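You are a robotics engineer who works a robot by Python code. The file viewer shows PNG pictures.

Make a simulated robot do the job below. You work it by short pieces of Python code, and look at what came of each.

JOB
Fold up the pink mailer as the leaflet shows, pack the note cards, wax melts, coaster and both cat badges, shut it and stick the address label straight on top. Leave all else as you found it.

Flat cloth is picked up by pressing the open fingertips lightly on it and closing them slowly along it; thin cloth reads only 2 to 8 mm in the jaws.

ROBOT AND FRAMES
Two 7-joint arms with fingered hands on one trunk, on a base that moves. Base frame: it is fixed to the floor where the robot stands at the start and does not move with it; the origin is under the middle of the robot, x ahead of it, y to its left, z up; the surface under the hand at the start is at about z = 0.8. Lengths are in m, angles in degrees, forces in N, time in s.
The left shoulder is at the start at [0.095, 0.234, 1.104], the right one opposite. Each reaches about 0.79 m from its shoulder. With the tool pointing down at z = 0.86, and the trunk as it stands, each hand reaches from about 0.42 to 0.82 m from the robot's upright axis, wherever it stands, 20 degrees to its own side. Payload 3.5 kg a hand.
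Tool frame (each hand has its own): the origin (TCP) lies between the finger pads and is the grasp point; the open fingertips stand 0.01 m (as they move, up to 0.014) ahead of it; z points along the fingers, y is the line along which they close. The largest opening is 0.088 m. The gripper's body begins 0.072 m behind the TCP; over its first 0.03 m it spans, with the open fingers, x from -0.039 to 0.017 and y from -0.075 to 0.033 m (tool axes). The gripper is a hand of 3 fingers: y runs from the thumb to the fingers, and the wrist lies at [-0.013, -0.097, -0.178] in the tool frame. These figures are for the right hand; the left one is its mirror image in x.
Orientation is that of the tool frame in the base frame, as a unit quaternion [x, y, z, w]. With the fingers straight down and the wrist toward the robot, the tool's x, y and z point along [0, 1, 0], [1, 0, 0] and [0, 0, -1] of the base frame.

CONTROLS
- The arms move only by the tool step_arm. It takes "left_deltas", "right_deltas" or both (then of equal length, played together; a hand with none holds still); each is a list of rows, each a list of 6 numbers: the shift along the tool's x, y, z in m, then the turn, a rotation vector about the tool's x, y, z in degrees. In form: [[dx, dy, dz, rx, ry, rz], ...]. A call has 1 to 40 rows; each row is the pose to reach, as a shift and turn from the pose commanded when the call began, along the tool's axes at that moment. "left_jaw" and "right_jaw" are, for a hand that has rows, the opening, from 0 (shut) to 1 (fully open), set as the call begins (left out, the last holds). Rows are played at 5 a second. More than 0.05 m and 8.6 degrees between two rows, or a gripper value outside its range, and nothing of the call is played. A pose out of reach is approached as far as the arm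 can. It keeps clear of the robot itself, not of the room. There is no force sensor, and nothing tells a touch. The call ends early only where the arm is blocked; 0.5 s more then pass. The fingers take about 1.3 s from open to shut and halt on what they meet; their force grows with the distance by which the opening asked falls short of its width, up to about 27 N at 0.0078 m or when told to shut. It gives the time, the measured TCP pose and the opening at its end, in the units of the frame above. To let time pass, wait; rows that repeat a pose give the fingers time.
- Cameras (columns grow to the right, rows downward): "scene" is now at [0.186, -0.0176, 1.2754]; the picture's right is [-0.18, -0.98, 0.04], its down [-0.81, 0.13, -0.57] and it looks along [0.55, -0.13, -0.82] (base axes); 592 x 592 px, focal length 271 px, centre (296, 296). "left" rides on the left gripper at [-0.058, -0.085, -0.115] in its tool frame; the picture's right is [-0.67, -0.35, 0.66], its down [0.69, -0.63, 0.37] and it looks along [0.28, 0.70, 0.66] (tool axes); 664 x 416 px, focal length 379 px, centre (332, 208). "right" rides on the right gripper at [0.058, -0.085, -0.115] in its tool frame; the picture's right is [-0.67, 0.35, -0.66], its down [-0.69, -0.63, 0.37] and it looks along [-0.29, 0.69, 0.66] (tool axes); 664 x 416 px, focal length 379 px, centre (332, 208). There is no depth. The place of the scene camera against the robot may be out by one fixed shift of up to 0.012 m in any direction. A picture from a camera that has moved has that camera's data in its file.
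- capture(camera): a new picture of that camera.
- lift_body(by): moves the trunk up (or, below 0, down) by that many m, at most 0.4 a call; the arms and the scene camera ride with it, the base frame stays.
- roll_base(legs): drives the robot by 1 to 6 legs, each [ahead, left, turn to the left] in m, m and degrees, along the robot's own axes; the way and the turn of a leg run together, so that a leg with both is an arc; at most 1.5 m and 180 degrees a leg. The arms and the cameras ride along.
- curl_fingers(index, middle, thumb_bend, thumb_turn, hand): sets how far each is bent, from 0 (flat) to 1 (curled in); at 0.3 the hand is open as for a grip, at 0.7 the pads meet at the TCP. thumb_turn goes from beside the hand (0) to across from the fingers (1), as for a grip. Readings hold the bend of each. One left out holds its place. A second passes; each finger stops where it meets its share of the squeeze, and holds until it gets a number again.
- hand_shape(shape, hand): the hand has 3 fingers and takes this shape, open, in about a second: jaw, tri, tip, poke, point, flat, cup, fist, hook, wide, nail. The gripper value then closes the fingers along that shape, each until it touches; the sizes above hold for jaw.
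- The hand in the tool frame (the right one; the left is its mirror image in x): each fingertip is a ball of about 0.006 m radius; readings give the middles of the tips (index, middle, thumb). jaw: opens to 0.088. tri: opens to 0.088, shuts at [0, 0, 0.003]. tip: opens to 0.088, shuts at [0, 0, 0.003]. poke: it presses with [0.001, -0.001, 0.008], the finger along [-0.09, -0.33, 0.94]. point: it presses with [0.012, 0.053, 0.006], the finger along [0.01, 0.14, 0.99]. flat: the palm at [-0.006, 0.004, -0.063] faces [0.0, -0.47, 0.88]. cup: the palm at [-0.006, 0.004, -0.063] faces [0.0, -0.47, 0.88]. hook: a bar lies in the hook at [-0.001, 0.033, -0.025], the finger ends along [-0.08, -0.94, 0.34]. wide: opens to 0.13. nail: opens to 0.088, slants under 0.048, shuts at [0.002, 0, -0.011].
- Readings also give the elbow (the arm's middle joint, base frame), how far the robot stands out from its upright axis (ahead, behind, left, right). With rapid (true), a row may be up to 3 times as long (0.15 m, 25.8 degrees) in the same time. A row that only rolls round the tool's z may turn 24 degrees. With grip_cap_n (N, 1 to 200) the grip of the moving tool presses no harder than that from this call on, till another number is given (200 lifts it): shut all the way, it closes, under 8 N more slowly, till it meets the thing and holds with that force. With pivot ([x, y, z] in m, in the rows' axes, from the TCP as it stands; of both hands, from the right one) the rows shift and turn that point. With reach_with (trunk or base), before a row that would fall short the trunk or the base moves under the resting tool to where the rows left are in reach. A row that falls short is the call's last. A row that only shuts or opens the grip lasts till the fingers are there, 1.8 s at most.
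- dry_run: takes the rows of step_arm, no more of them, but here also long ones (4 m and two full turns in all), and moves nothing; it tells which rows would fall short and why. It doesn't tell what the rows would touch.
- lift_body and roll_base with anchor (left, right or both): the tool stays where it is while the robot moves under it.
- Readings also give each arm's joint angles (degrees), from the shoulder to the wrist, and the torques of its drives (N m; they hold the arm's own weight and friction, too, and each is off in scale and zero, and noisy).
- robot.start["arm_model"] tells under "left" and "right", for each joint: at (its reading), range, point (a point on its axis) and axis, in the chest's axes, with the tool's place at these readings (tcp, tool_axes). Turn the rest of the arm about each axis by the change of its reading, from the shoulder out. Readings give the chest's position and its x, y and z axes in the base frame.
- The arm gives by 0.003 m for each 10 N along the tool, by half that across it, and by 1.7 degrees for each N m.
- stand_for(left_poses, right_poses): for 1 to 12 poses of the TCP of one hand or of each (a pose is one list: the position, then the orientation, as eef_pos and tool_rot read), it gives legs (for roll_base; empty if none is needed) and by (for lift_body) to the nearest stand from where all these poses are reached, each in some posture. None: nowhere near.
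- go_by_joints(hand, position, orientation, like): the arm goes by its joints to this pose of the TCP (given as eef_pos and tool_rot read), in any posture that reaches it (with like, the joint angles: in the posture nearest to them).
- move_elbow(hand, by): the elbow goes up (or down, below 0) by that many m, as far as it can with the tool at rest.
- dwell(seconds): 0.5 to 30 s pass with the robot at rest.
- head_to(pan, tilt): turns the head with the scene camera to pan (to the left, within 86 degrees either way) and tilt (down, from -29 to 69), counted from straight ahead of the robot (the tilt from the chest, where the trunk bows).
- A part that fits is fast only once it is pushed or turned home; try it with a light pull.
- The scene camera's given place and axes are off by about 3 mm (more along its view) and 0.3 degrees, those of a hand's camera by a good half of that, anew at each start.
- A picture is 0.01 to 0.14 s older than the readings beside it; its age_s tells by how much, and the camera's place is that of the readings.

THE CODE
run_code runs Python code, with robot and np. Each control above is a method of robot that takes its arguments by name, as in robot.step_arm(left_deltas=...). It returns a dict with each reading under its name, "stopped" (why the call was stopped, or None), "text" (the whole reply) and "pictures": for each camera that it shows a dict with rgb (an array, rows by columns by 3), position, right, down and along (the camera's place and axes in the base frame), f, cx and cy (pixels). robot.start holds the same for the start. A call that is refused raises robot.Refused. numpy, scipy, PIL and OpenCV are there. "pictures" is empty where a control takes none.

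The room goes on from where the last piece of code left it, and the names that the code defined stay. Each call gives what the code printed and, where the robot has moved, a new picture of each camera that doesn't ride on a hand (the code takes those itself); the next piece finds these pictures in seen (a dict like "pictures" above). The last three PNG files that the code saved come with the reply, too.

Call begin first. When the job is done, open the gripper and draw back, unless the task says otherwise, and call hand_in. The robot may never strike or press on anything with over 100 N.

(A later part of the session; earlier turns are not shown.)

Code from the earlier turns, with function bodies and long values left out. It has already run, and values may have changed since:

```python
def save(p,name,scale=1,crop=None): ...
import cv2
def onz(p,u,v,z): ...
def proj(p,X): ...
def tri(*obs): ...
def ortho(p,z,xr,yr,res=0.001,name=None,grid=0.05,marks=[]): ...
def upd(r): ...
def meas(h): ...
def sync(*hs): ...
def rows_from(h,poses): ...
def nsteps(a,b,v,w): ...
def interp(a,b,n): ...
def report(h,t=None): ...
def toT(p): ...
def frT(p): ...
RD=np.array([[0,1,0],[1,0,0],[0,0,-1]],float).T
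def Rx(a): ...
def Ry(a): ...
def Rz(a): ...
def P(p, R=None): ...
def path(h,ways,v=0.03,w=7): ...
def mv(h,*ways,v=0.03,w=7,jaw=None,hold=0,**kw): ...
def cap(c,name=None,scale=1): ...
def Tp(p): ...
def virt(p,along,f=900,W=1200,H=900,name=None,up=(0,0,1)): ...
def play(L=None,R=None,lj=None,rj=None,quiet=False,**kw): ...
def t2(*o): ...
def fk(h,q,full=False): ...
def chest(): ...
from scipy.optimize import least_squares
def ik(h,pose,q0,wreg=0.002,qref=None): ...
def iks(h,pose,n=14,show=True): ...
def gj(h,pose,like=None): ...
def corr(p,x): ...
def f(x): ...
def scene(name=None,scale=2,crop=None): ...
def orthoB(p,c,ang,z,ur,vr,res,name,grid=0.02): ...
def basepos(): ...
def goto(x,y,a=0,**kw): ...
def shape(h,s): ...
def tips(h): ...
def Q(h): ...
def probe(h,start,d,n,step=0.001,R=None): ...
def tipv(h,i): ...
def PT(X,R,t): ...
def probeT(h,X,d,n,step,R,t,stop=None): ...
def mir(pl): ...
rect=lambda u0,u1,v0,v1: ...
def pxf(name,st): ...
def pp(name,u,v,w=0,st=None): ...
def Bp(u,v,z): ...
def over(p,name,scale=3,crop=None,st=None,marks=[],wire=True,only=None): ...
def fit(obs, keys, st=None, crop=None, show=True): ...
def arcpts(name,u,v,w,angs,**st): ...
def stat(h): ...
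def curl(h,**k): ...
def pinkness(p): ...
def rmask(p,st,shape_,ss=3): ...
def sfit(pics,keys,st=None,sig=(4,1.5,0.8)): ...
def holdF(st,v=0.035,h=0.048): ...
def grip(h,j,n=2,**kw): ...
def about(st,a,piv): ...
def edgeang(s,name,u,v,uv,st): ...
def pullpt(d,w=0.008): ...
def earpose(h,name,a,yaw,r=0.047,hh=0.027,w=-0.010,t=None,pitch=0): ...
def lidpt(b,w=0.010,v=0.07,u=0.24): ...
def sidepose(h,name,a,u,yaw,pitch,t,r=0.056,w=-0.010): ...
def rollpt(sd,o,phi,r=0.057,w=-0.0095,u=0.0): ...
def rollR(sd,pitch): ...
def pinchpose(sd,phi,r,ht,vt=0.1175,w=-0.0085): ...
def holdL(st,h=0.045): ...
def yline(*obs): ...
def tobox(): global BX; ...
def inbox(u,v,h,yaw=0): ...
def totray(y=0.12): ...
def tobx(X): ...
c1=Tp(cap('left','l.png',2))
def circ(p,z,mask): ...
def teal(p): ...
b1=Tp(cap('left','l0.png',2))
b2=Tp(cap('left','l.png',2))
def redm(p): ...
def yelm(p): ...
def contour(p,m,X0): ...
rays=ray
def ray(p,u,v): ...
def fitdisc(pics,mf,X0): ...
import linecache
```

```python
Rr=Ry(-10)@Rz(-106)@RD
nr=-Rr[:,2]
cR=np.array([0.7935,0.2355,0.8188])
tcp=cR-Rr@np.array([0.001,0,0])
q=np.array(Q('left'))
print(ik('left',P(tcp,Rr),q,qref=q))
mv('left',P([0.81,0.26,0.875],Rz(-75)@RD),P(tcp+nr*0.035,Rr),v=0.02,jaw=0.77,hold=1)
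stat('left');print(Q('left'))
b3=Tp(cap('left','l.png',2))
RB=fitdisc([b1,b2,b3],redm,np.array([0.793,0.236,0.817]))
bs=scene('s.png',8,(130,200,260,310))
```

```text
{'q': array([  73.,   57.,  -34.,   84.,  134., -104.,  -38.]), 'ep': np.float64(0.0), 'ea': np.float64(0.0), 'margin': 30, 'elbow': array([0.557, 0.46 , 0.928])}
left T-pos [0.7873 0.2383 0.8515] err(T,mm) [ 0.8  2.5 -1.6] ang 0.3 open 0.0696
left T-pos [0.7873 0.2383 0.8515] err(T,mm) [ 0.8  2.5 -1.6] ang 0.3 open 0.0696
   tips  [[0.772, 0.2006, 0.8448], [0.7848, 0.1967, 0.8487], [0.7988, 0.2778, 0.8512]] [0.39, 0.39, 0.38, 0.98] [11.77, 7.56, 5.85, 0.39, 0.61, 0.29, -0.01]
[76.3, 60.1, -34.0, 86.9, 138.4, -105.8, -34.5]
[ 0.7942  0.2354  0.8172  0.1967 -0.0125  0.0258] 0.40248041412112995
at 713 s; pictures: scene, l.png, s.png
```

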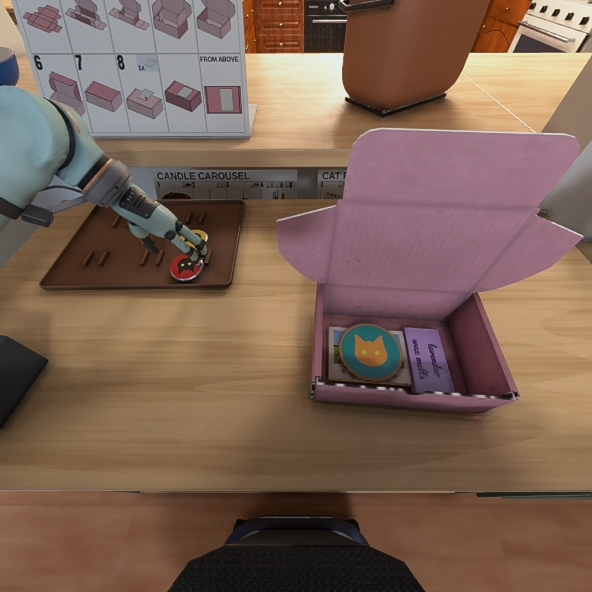

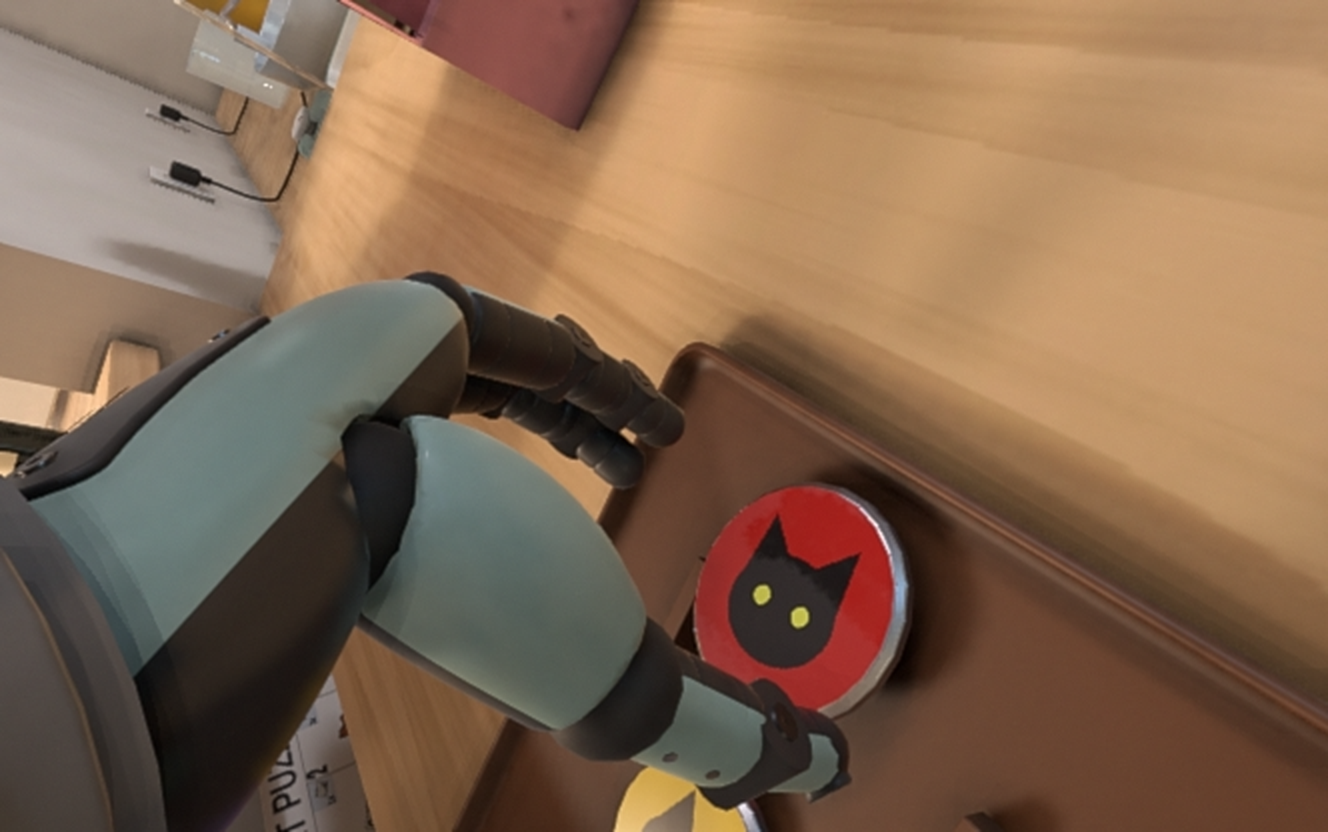

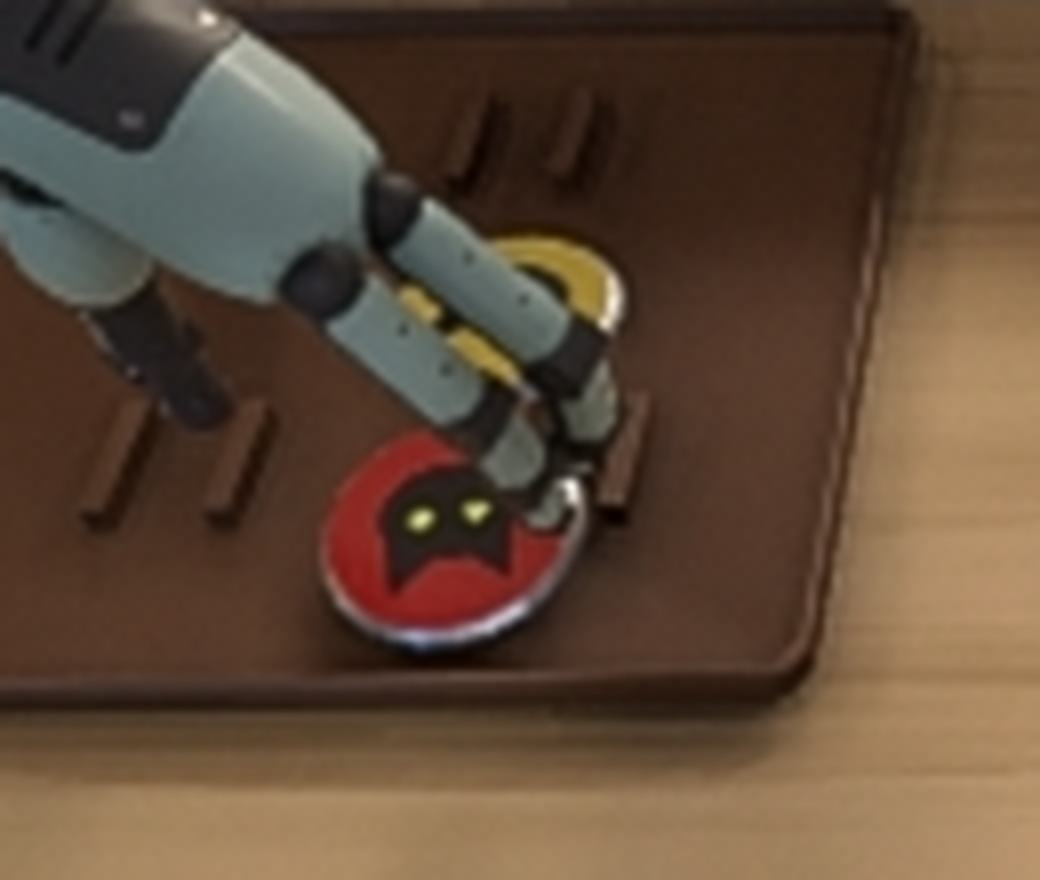

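```python
Rr=Ry(-6)@Rz(-106)@RD
nr=-Rr[:,2]
tcp=np.array([0.7930,0.2345,0.8178])
mv('left',P(tcp+nr*0.012,Rr),v=0.008)
mv('left',P(tcp,Rr),v=0.004,hold=1)
stat('left')
b4=Tp(cap('left','l0.png',2))
grip('left',0.4,6,grip_cap_n=6)
stat('left')
mv('left',P(tcp+[0,0,0.025],Rr),v=0.005,hold=1)
stat('left')
b5=Tp(cap('left','l.png',2))
bs=scene('s.png',8,(130,200,260,310))
```

```text
left T-pos [0.791  0.2353 0.8294] err(T,mm) [-0.8  0.8 -0.3] ang 0.1 open 0.0696
left T-pos [0.7933 0.2353 0.8187] err(T,mm) [0.3 0.8 0.9] ang 0.3 open 0.0696
left T-pos [0.7933 0.2353 0.8187] err(T,mm) [0.3 0.8 0.9] ang 0.3 open 0.0696
   tips  [[0.7776, 0.1976, 0.8129], [0.7907, 0.1937, 0.8159], [0.8047, 0.2748, 0.8177]] [0.39, 0.39, 0.38, 0.98] [5.75, 2.16, 5.57, 0.31, 0.51, 0.44, -0.06]
left opening 0.0537 [[-0.0051, 0.0312, 0.0041], [0.0092, 0.031, 0.0044], [0.0003, -0.0343, 0.0026]]
left T-pos [0.7931 0.235  0.8191] err(T,mm) [0.1 0.5 1.3] ang 0.3 open 0.0537
   tips  [[0.7802, 0.2064, 0.8135], [0.7939, 0.2027, 0.8147], [0.803, 0.2679, 0.8176]] [0.47, 0.47, 0.44, 0.99] [5.25, 1.67, 5.38, 0.34, 0.56, 0.35, 0.05]
left T-pos [0.7912 0.2358 0.8413] err(T,mm) [-1.8  1.3 -1.5] ang 0.2 open 0.0542
left T-pos [0.7912 0.2358 0.8413] err(T,mm) [-1.8  1.3 -1.5] ang 0.2 open 0.0542
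   tips  [[0.7782, 0.2072, 0.8358], [0.792, 0.2035, 0.837], [0.7995, 0.2686, 0.8396]] [0.47, 0.47, 0.44, 0.99] [13.33, 8.14, 5.63, 0.81, 0.61, 0.37, 0.0]
at 719 s; pictures: scene, l0.png, l.png, s.png
```

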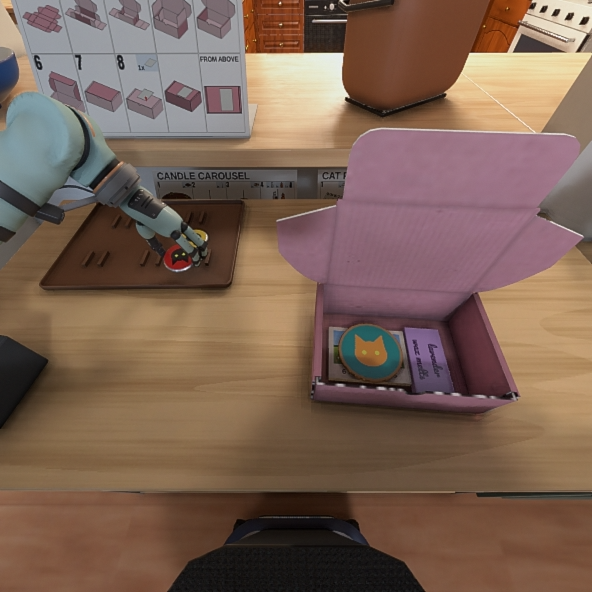

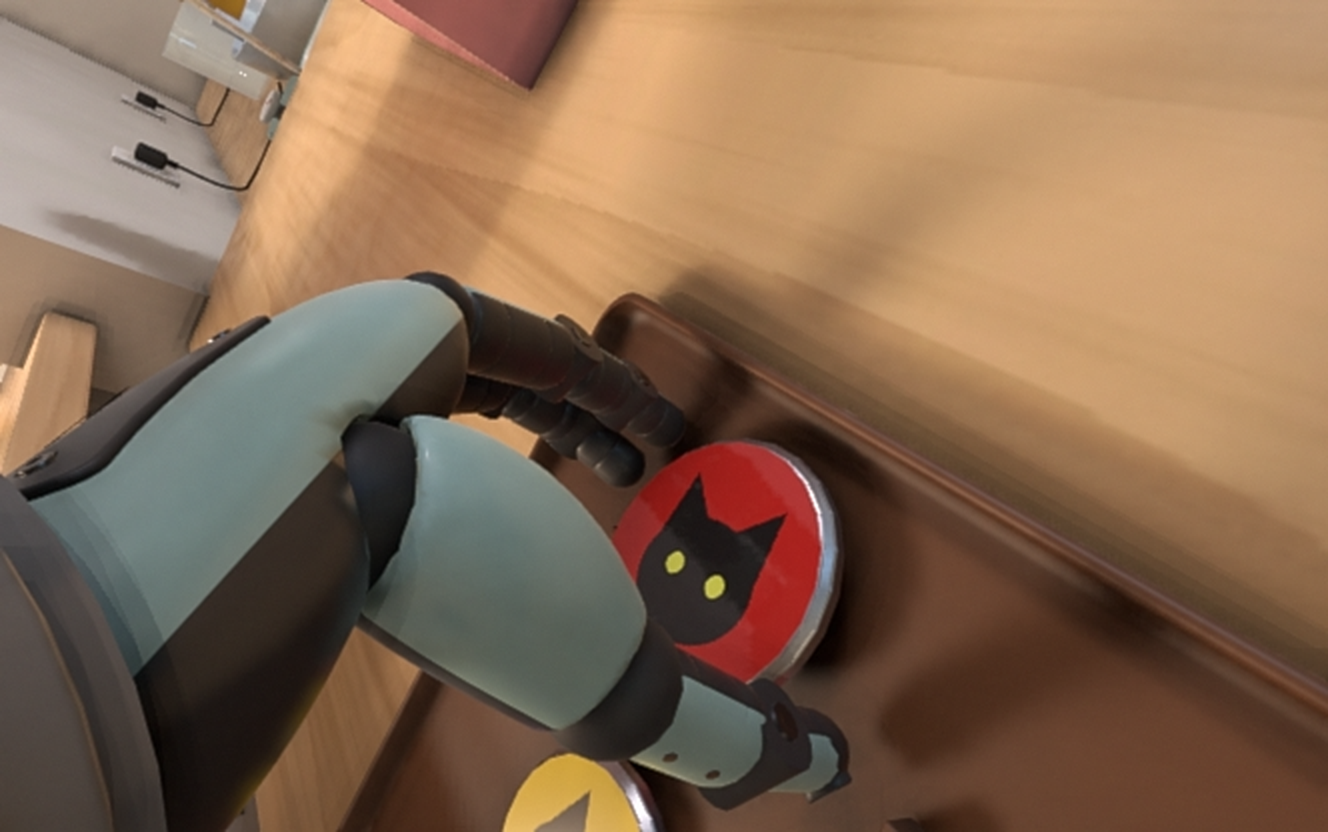

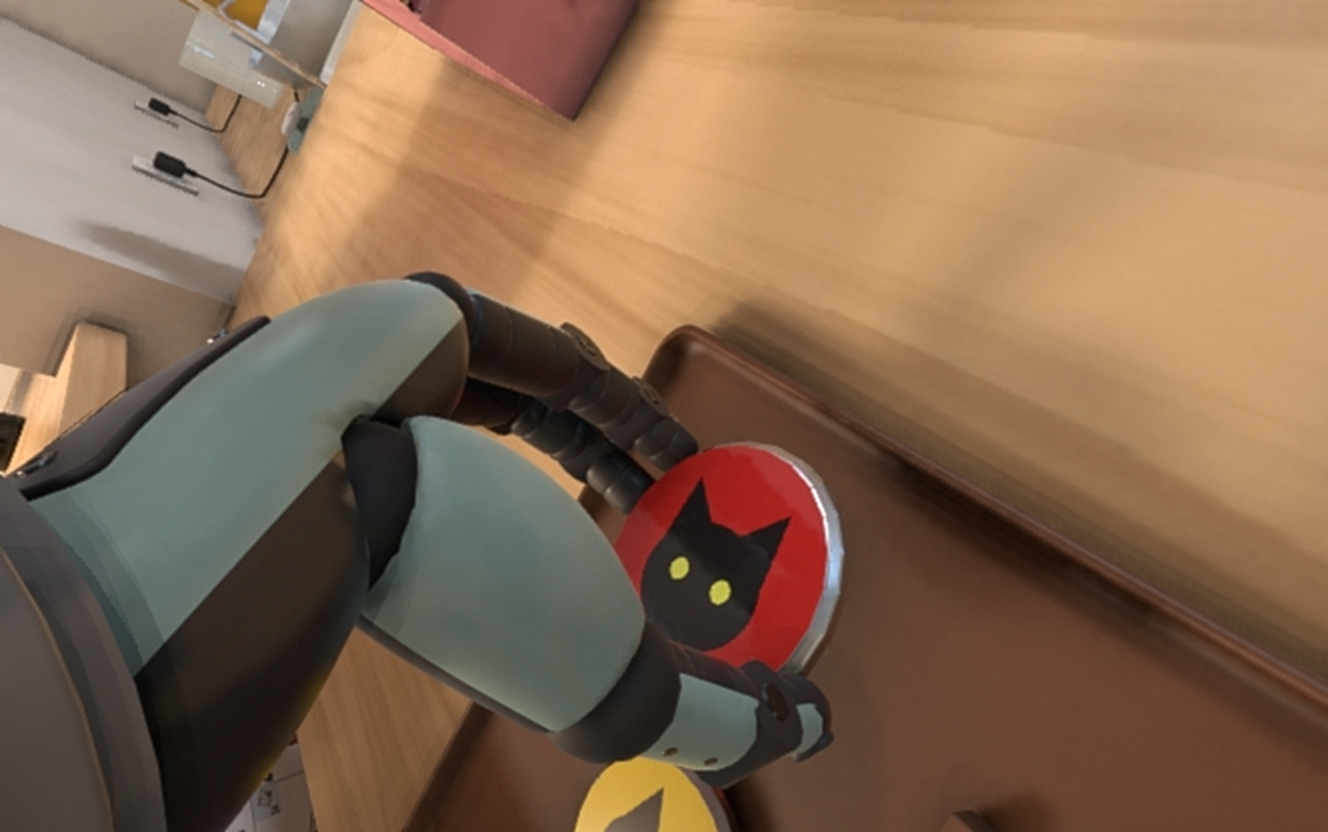

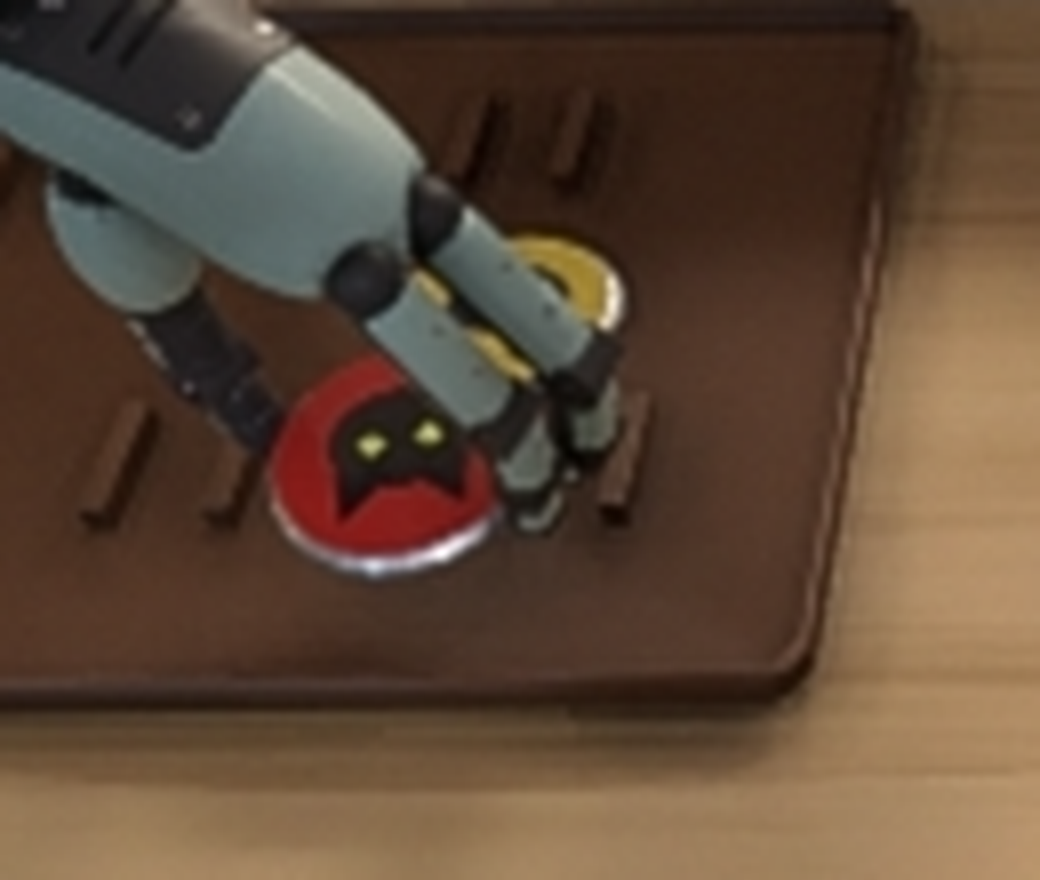

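```python
mv('left',P([0.77,0.24,0.92],Rz(-90)@RD),P([0.63,0.18,0.92],Rz(-60)@RD),v=0.02)
s=scene(); BX=sfit(s,['x','y','a'],sig=(3,1.5,0.8))
q=np.array(Q('left'))
for h in (0.12,0.03): print(ik('left',inbox(0.0,0.036,h,-50),q,qref=q))
mv('left',inbox(0.0,0.036,0.12,-50),v=0.02)
mv('left',inbox(0.0,0.036,0.06,-50),v=0.015)
stat('left');print(Q('left'))
p=Tp(cap('left','l.png',2))
s=scene('s.png',4,(270,230,540,430))
```

```text
left T-pos [0.6307 0.1811 0.9196] err(T,mm) [ 0.7  1.1 -0.4] ang 0.3 open 0.0545
{'x': 0.6243, 'y': -0.0946, 'a': -5.0}
{'q': array([110.,  35., -61., 116.,  99., -91.,  78.]), 'ep': np.float64(0.0), 'ea': np.float64(0.0), 'margin': 28, 'elbow': array([0.63 , 0.306, 1.04 ])}
{'q': array([ 94.,  31., -62., 118.,  83., -93.,  78.]), 'ep': np.float64(0.0), 'ea': np.float64(0.0), 'margin': 26, 'elbow': array([0.626, 0.306, 0.95 ])}
left T-pos [ 0.6262 -0.0588  0.9159] err(T,mm) [-1.3 -0.  -2.8] ang 0.3 open 0.0544
left T-pos [ 0.6272 -0.0578  0.8568] err(T,mm) [-0.2  0.9 -1.9] ang 0.3 open 0.0544
left T-pos [ 0.6272 -0.0578  0.8568] err(T,mm) [-0.2  0.9 -1.9] ang 0.3 open 0.0544
   tips  [[0.641, -0.0863, 0.8526], [0.6526, -0.0783, 0.8532], [0.6075, -0.0301, 0.8537]] [0.47, 0.48, 0.44, 0.99] [11.74, 3.97, 5.6, -0.7, -0.13, 0.29, -0.01]
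[102.5, 34.2, -64.9, 118.9, 88.3, -88.7, 79.6]
at 726 s; pictures: scene, l.png, s.png
```

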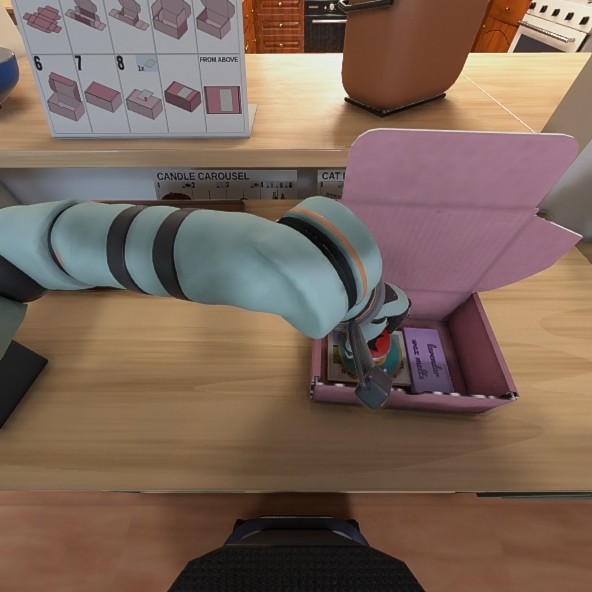

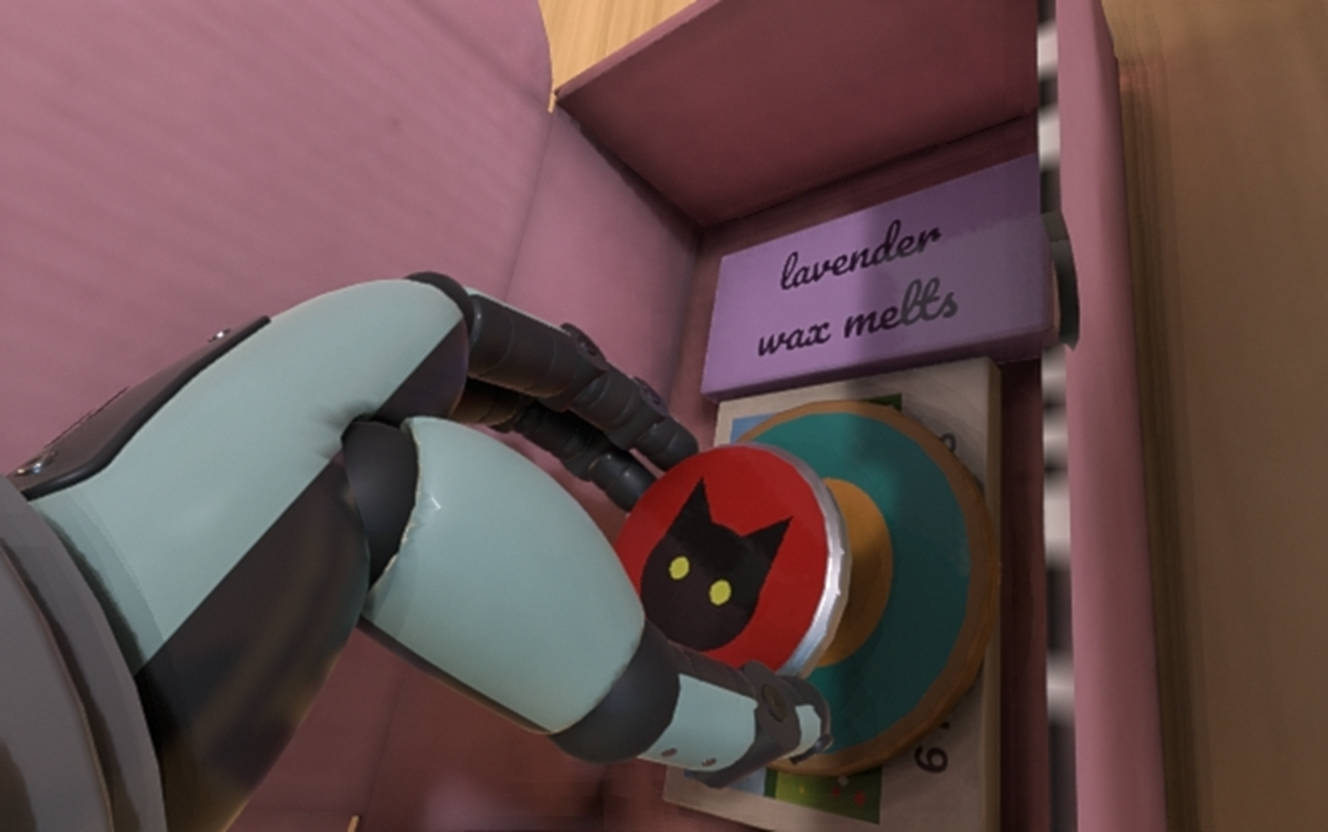

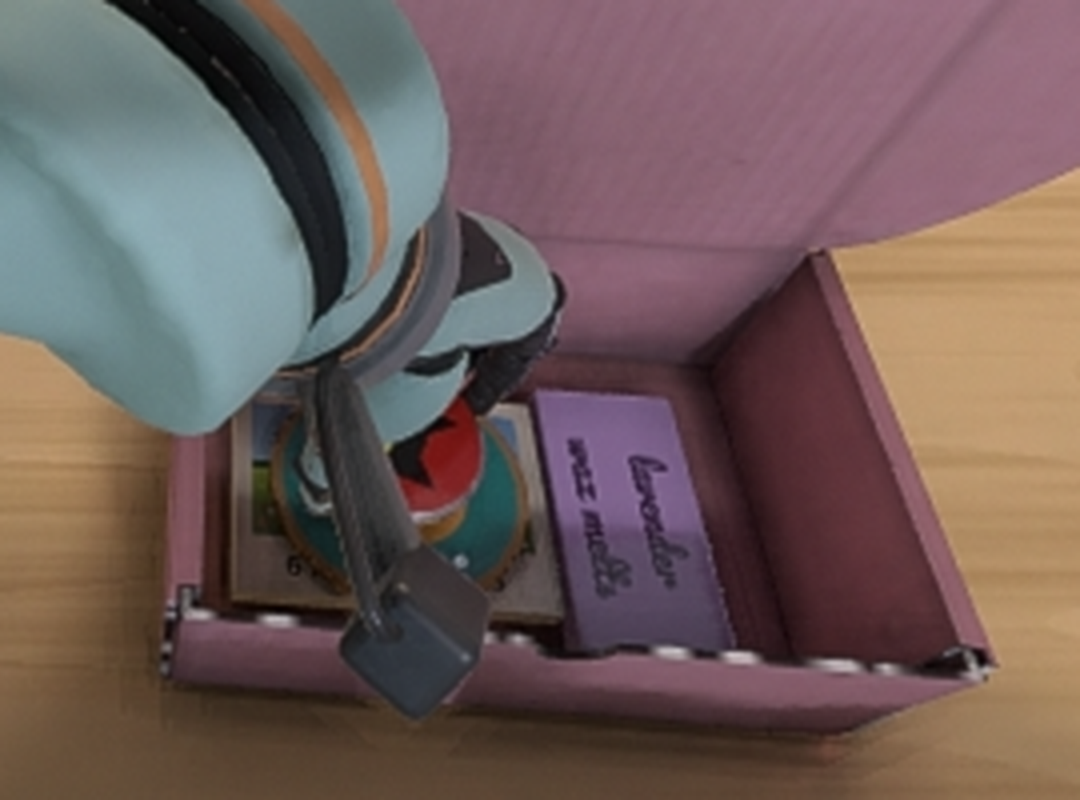

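```python
mv('left',inbox(0.0,0.037,0.034,-50),v=0.005,hold=1)
stat('left')
grip('left',0.64,3)
grip('left',0.72,2)
mv('left',inbox(0.0,0.037,0.06,-50),v=0.008)
mv('left',inbox(-0.004,0.037,0.125,-50),v=0.02)
p=Tp(cap('left','l0.png',2))
mv('left',P([0.63,0.18,0.925],Rz(-50)@RD),P([0.80,0.24,0.91],Rz(-45)@RD),v=0.025,jaw=0.77)
Ry_=Rz(-45)@RD
mv('left',P([0.871,0.2435,0.85],Ry_),v=0.02,hold=1)
stat('left');print(Q('left'))
b6=Tp(cap('left','l.png',2))
YB=fitdisc([b1,b6],yelm,np.array([0.87,0.243,0.812]))
s=scene('s.png',2)
```

```text
left T-pos [ 0.6266 -0.0565  0.8301] err(T,mm) [-0.9  1.2 -2.6] ang 0.3 open 0.0544
left T-pos [ 0.6266 -0.0565  0.8301] err(T,mm) [-0.9  1.2 -2.6] ang 0.3 open 0.0544
   tips  [[0.6404, -0.085, 0.8259], [0.652, -0.077, 0.8264], [0.6069, -0.0289, 0.8271]] [0.47, 0.48, 0.44, 0.99] [11.52, 4.0, 6.24, 0.42, -0.05, 0.2, 0.04]
left opening 0.057 [[-0.005, 0.0314, 0.0048], [0.009, 0.0319, 0.0029], [0.0001, -0.036, 0.003]]
left opening 0.0642 [[-0.0053, 0.0367, 0.0037], [0.0089, 0.0379, 0.0033], [0.0003, -0.0375, 0.0033]]
left T-pos [ 0.6277 -0.0569  0.8581] err(T,mm) [ 0.1  0.8 -0.6] ang 0.3 open 0.0647
left T-pos [ 0.6242 -0.0565  0.9227] err(T,mm) [ 0.7  0.9 -1. ] ang 0.3 open 0.0647
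left T-pos [0.7996 0.2404 0.9072] err(T,mm) [-0.4  0.4 -2.8] ang 0.4 open 0.0685
left T-pos [0.8704 0.2443 0.8507] err(T,mm) [-0.6  0.8  0.7] ang 0.2 open 0.0685
left T-pos [0.8704 0.2443 0.8507] err(T,mm) [-0.6  0.8  0.7] ang 0.2 open 0.0685
   tips  [[0.8951, 0.2127, 0.8463], [0.9049, 0.2234, 0.8479], [0.8416, 0.2728, 0.8479]] [0.39, 0.4, 0.39, 0.99] [13.59, 7.1, 5.98, 0.53, 0.35, 0.41, 0.0]
[82.6, 61.5, -44.7, 82.2, 108.7, -78.3, 12.8]
[0.87   0.2435 0.8139 0.0039 0.0033 0.0256] 0.21237979677548452
at 738 s; pictures: scene, l0.png, l.png, s.png
```

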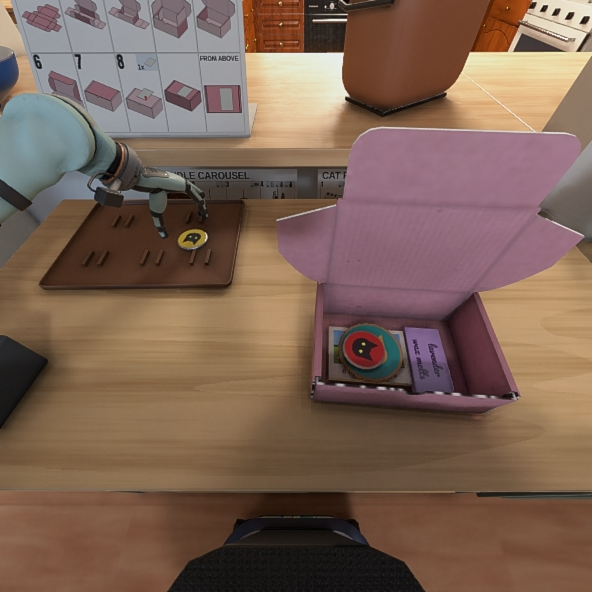

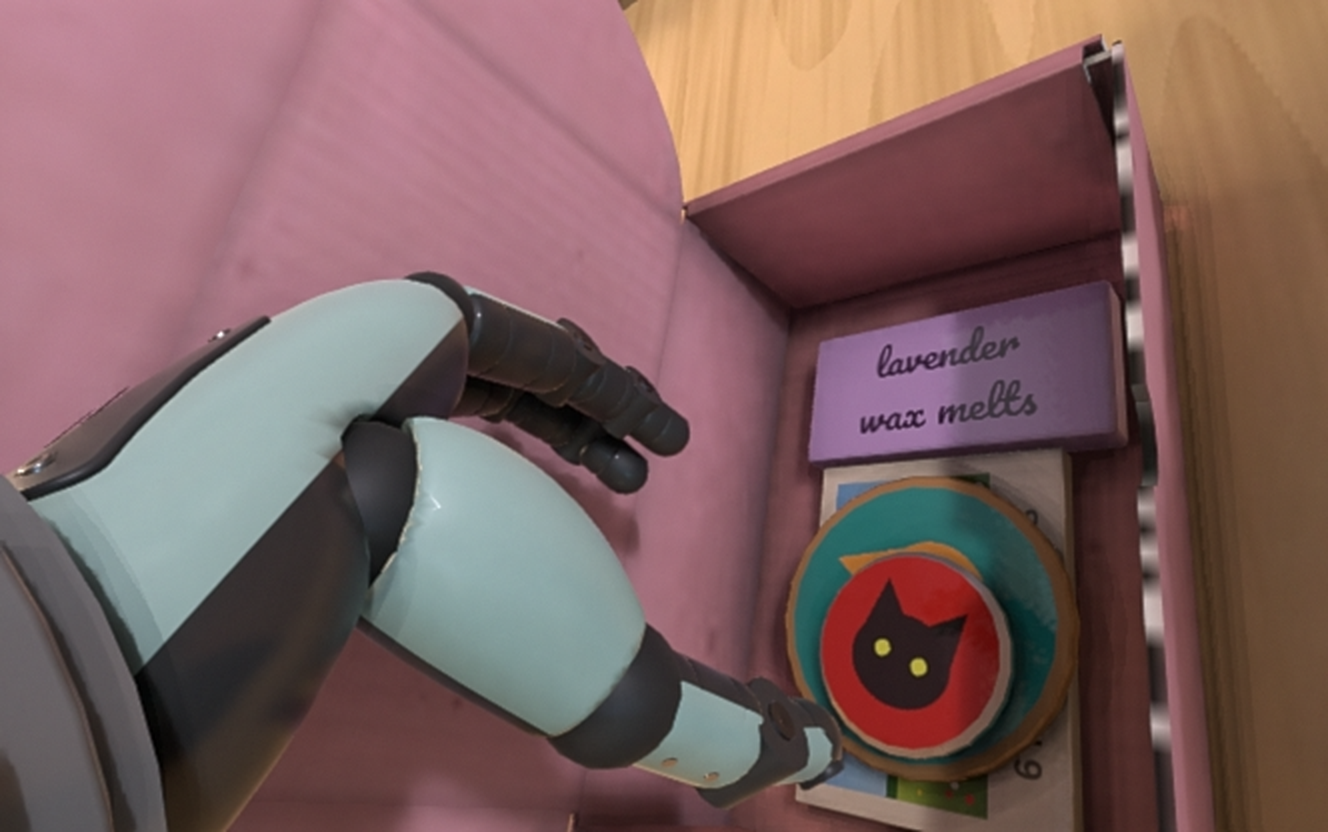

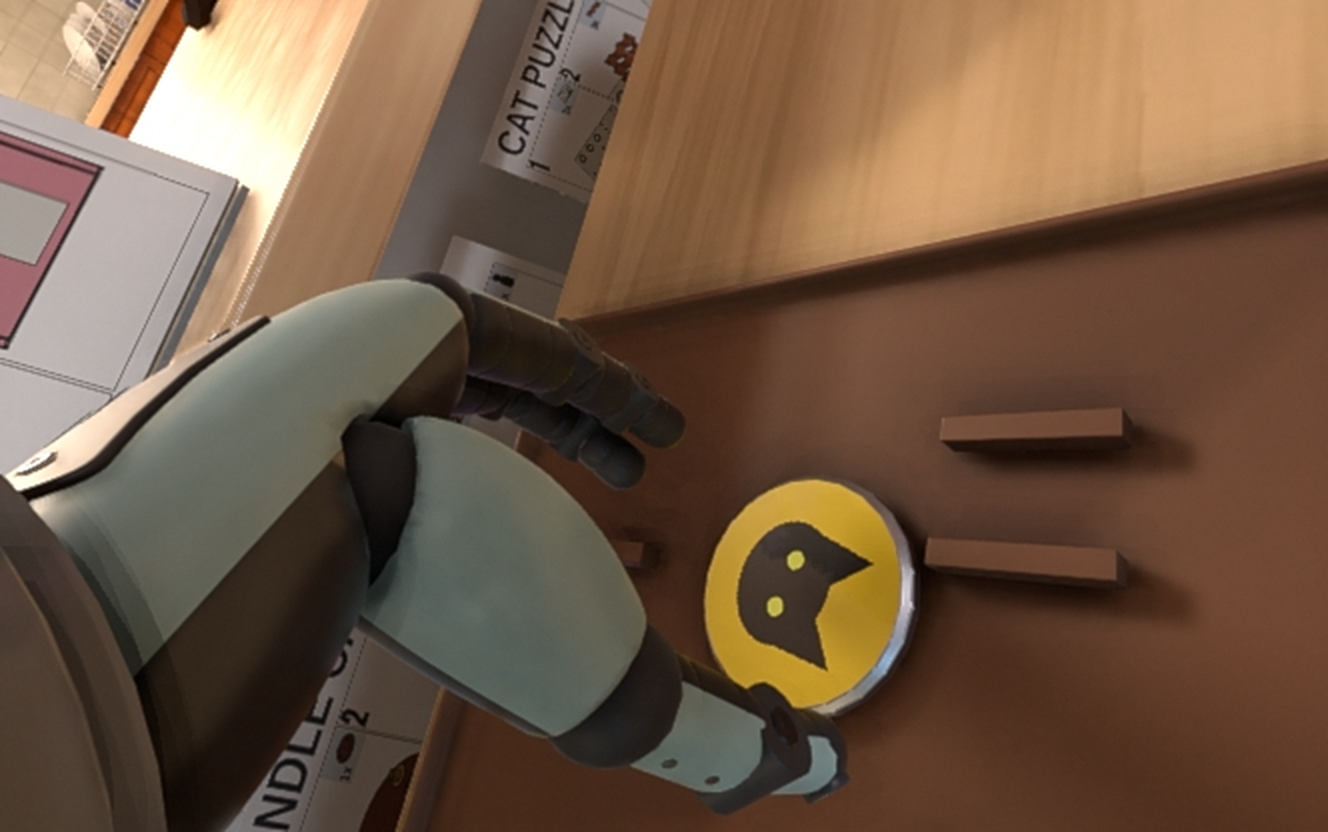

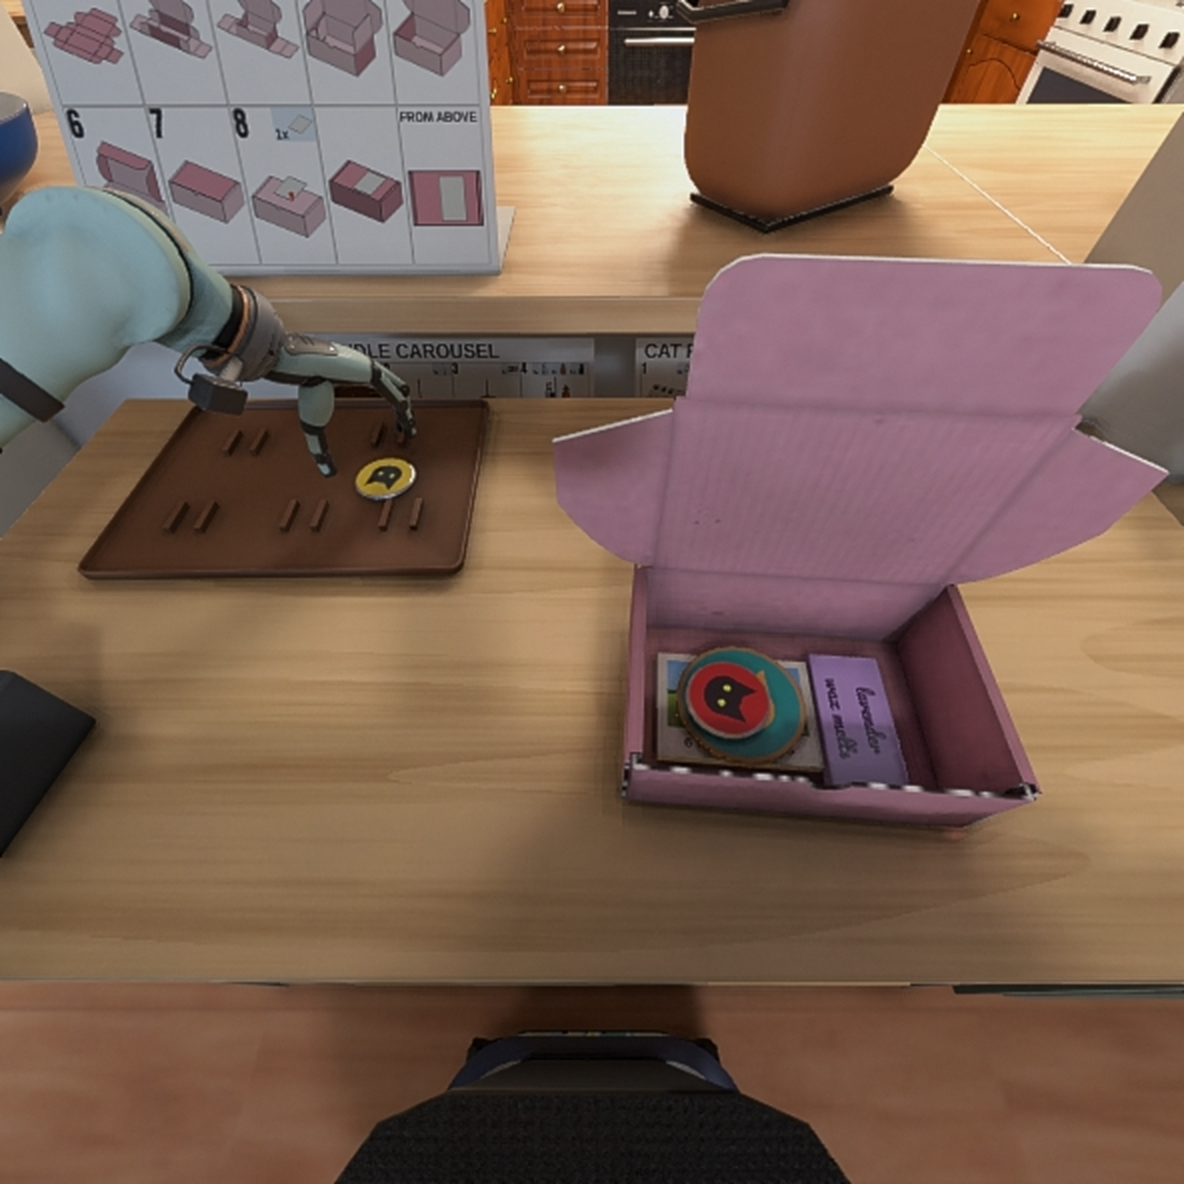

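```python
tcp=np.array([0.8698,0.2428,0.8172])
mv('left',P(tcp+[0,0,0.012],Ry_),v=0.008)
mv('left',P(tcp,Ry_),v=0.004,hold=1)
stat('left')
b7=Tp(cap('left','l0.png',2))
grip('left',0.4,6,grip_cap_n=6)
stat('left')
mv('left',P(tcp+[0,0,0.02],Ry_),v=0.005,hold=1)
stat('left')
b8=Tp(cap('left','l.png',2))
bs=scene('s.png',8,(130,190,260,300))
```

```text
left T-pos [0.8699 0.2446 0.8291] err(T,mm) [ 0.1  1.8 -0.1] ang 0.3 open 0.0685
left T-pos [0.869  0.2433 0.817 ] err(T,mm) [-0.8  0.5 -0.2] ang 0.2 open 0.0685
left T-pos [0.869  0.2433 0.817 ] err(T,mm) [-0.8  0.5 -0.2] ang 0.2 open 0.0685
   tips  [[0.8938, 0.2117, 0.8126], [0.9035, 0.2224, 0.8142], [0.8403, 0.2718, 0.8142]] [0.39, 0.4, 0.39, 0.99] [13.09, 8.11, 5.85, 0.7, 0.29, 0.43, 0.02]
left opening 0.0409 [[-0.0051, 0.0261, 0.0023], [0.0092, 0.0278, 0.0031], [0.0, -0.0268, 0.0016]]
left T-pos [0.8704 0.244  0.82  ] err(T,mm) [0.6 1.2 2.8] ang 0.3 open 0.0409
   tips  [[0.8853, 0.222, 0.8178], [0.8966, 0.2309, 0.817], [0.8514, 0.2629, 0.8183]] [0.52, 0.5, 0.51, 1.0] [9.69, 7.58, 3.96, 0.2, 0.24, -0.04, -0.08]
left T-pos [0.8698 0.2439 0.8375] err(T,mm) [-0.   1.1  0.3] ang 0.2 open 0.041
left T-pos [0.8698 0.2439 0.8375] err(T,mm) [-0.   1.1  0.3] ang 0.2 open 0.041
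   tips  [[0.8847, 0.2219, 0.8352], [0.8967, 0.2311, 0.8331], [0.8515, 0.2626, 0.8353]] [0.51, 0.5, 0.51, 1.0] [13.18, 8.28, 6.32, 0.65, 0.34, 0.41, 0.01]
at 743 s; pictures: scene, l0.png, l.png, s.png
```

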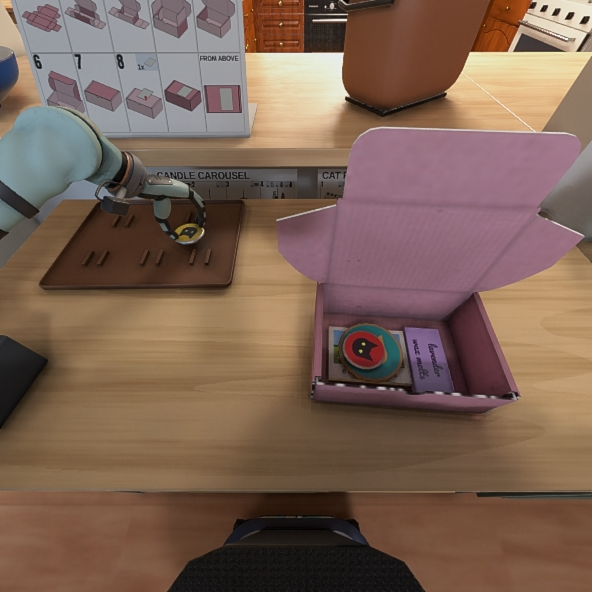

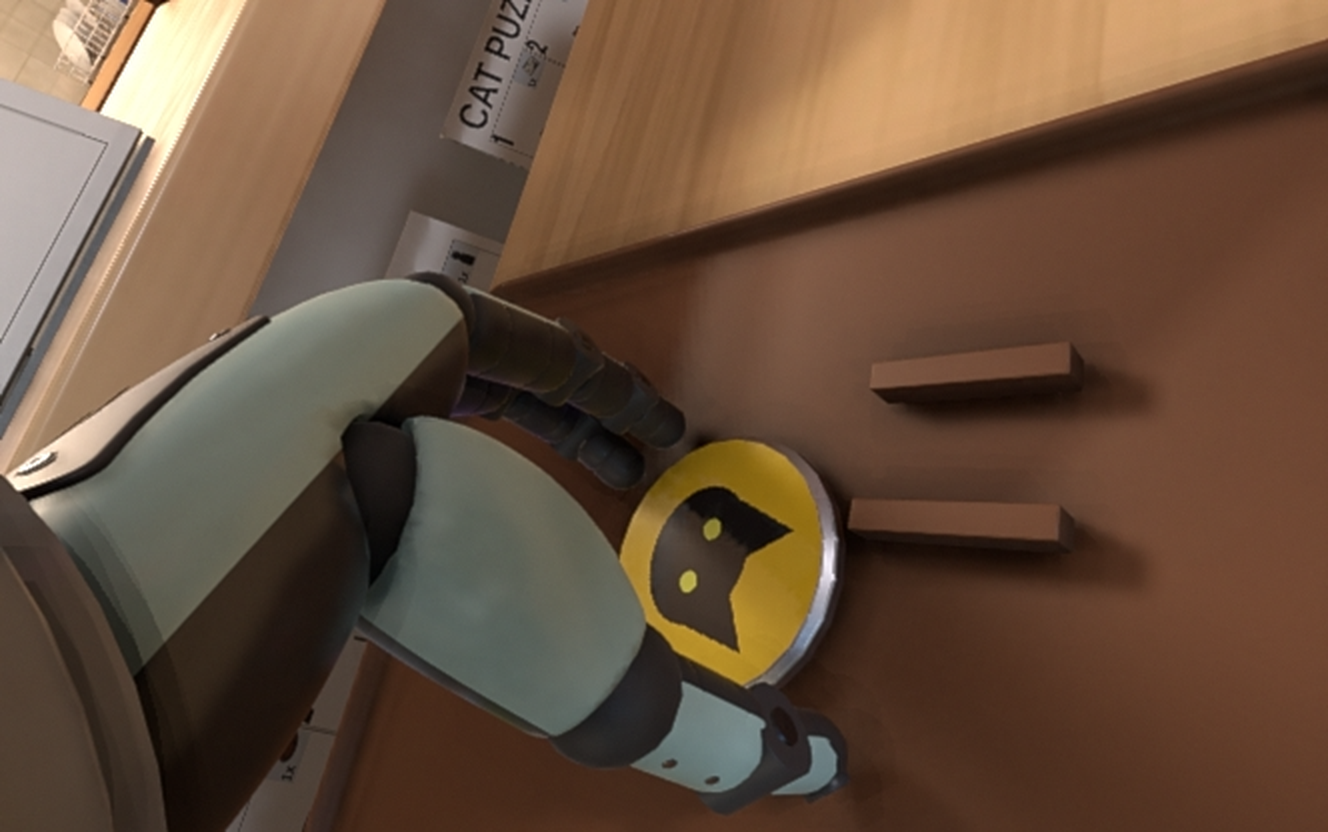

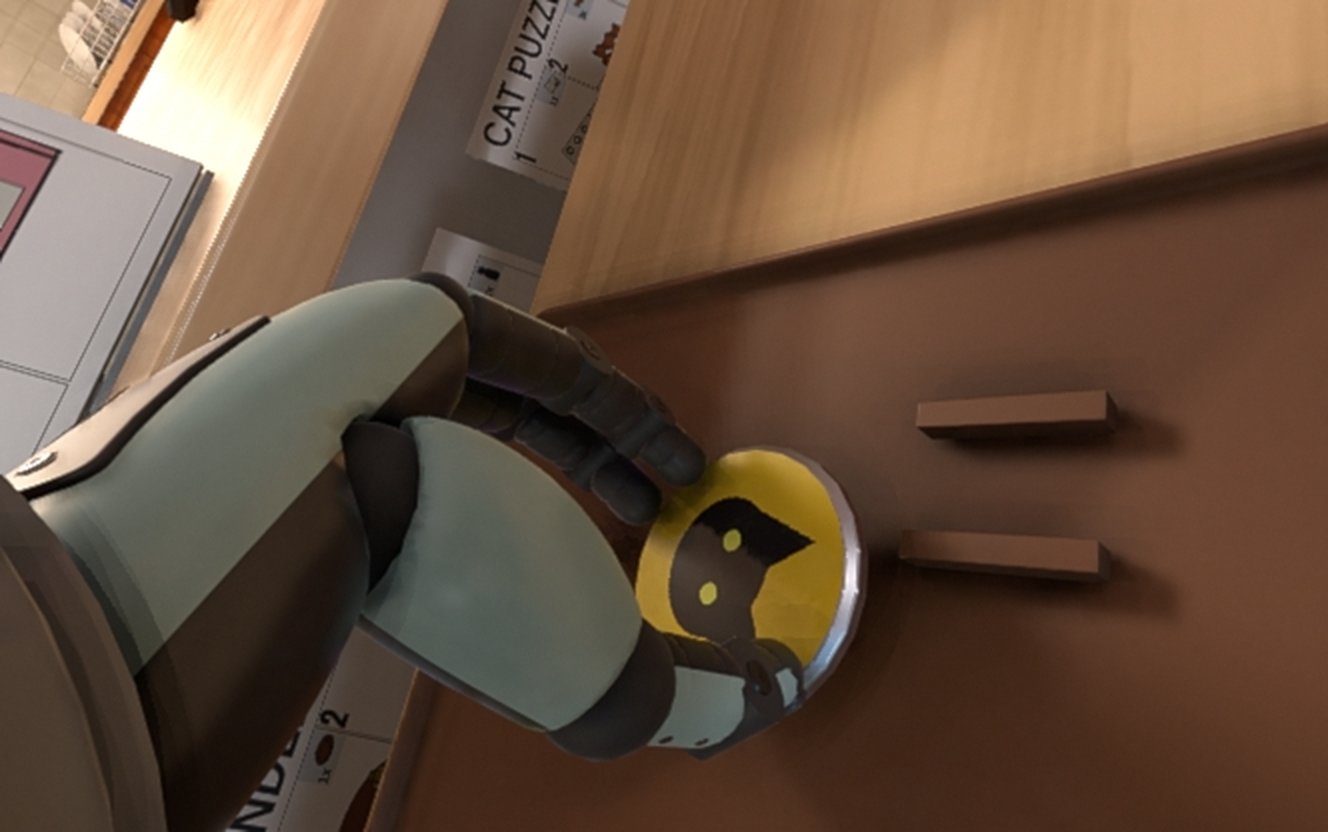

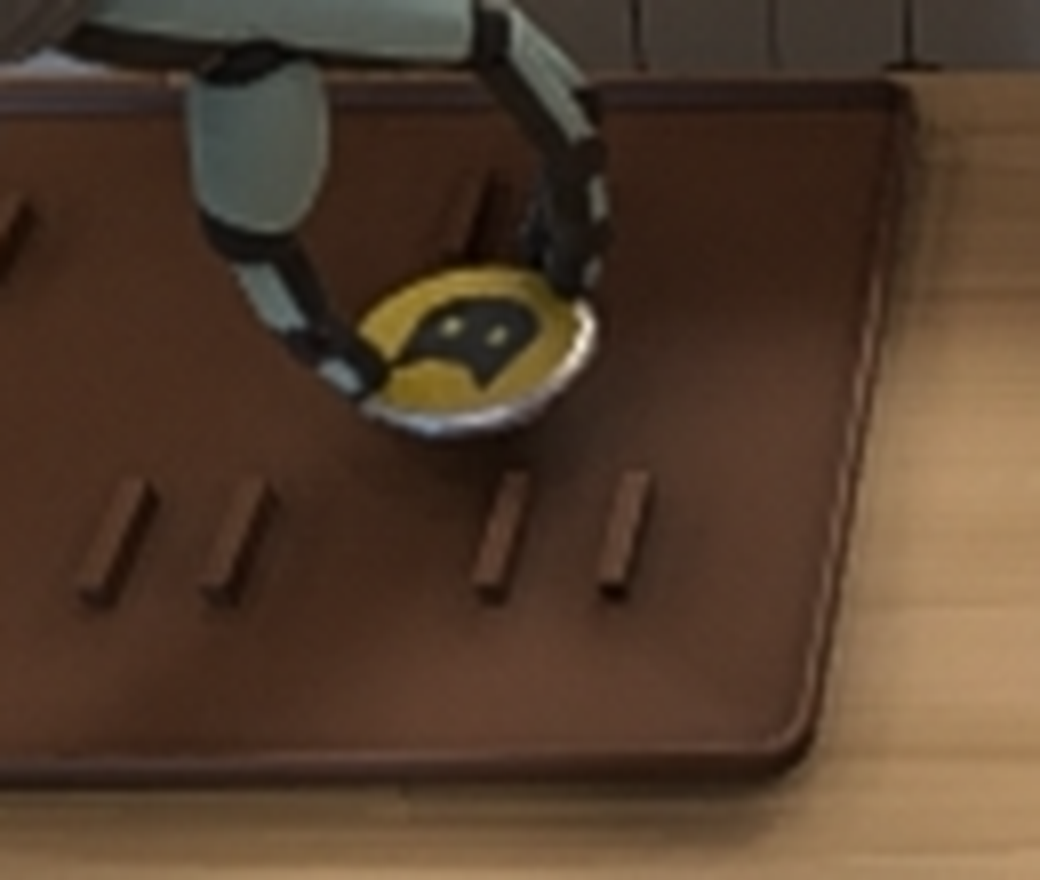

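```python
def eyes(p):
    a=p['rgb'].astype(float); m=(a[...,1]>90)&(a[...,1]>a[...,0]*0.9)&(a[...,2]<a[...,1]*0.55)
    m[:230]=0;m[330:]=0;m[:,:330]=0;m[:,400:]=0
    n,l,st,c=cv2.connectedComponentsWithStats(m.astype(np.uint8)); return [np.round(c[i],1).tolist() for i in range(1,n) if 20<st[i,4]<200]
print(eyes(b8))
mv('left',P(tcp+[0,0,0.035],Ry_),P(tcp+[0,0,0.018],Ry_),P(tcp+[-0.02,0.0,0.03],Ry_),P(tcp+[0,0,0.02],Ry_),v=0.02,hold=10)
b9=Tp(cap('left','l.png',2)); print(eyes(b9)); stat('left')
```

```text
[[365.5, 269.8], [353.7, 296.4]]
left T-pos [0.8678 0.244  0.837 ] err(T,mm) [-2.   1.2 -0.2] ang 0.2 open 0.0408
[[365.7, 269.6], [353.7, 296.4]]
left T-pos [0.8678 0.244  0.837 ] err(T,mm) [-2.   1.2 -0.2] ang 0.2 open 0.0408
   tips  [[0.8828, 0.222, 0.8347], [0.8948, 0.2313, 0.8326], [0.8495, 0.2628, 0.8348]] [0.51, 0.5, 0.51, 1.0] [12.98, 7.43, 5.99, 0.89, 0.38, 0.45, 0.0]
at 747 s; pictures: scene, l.png
```

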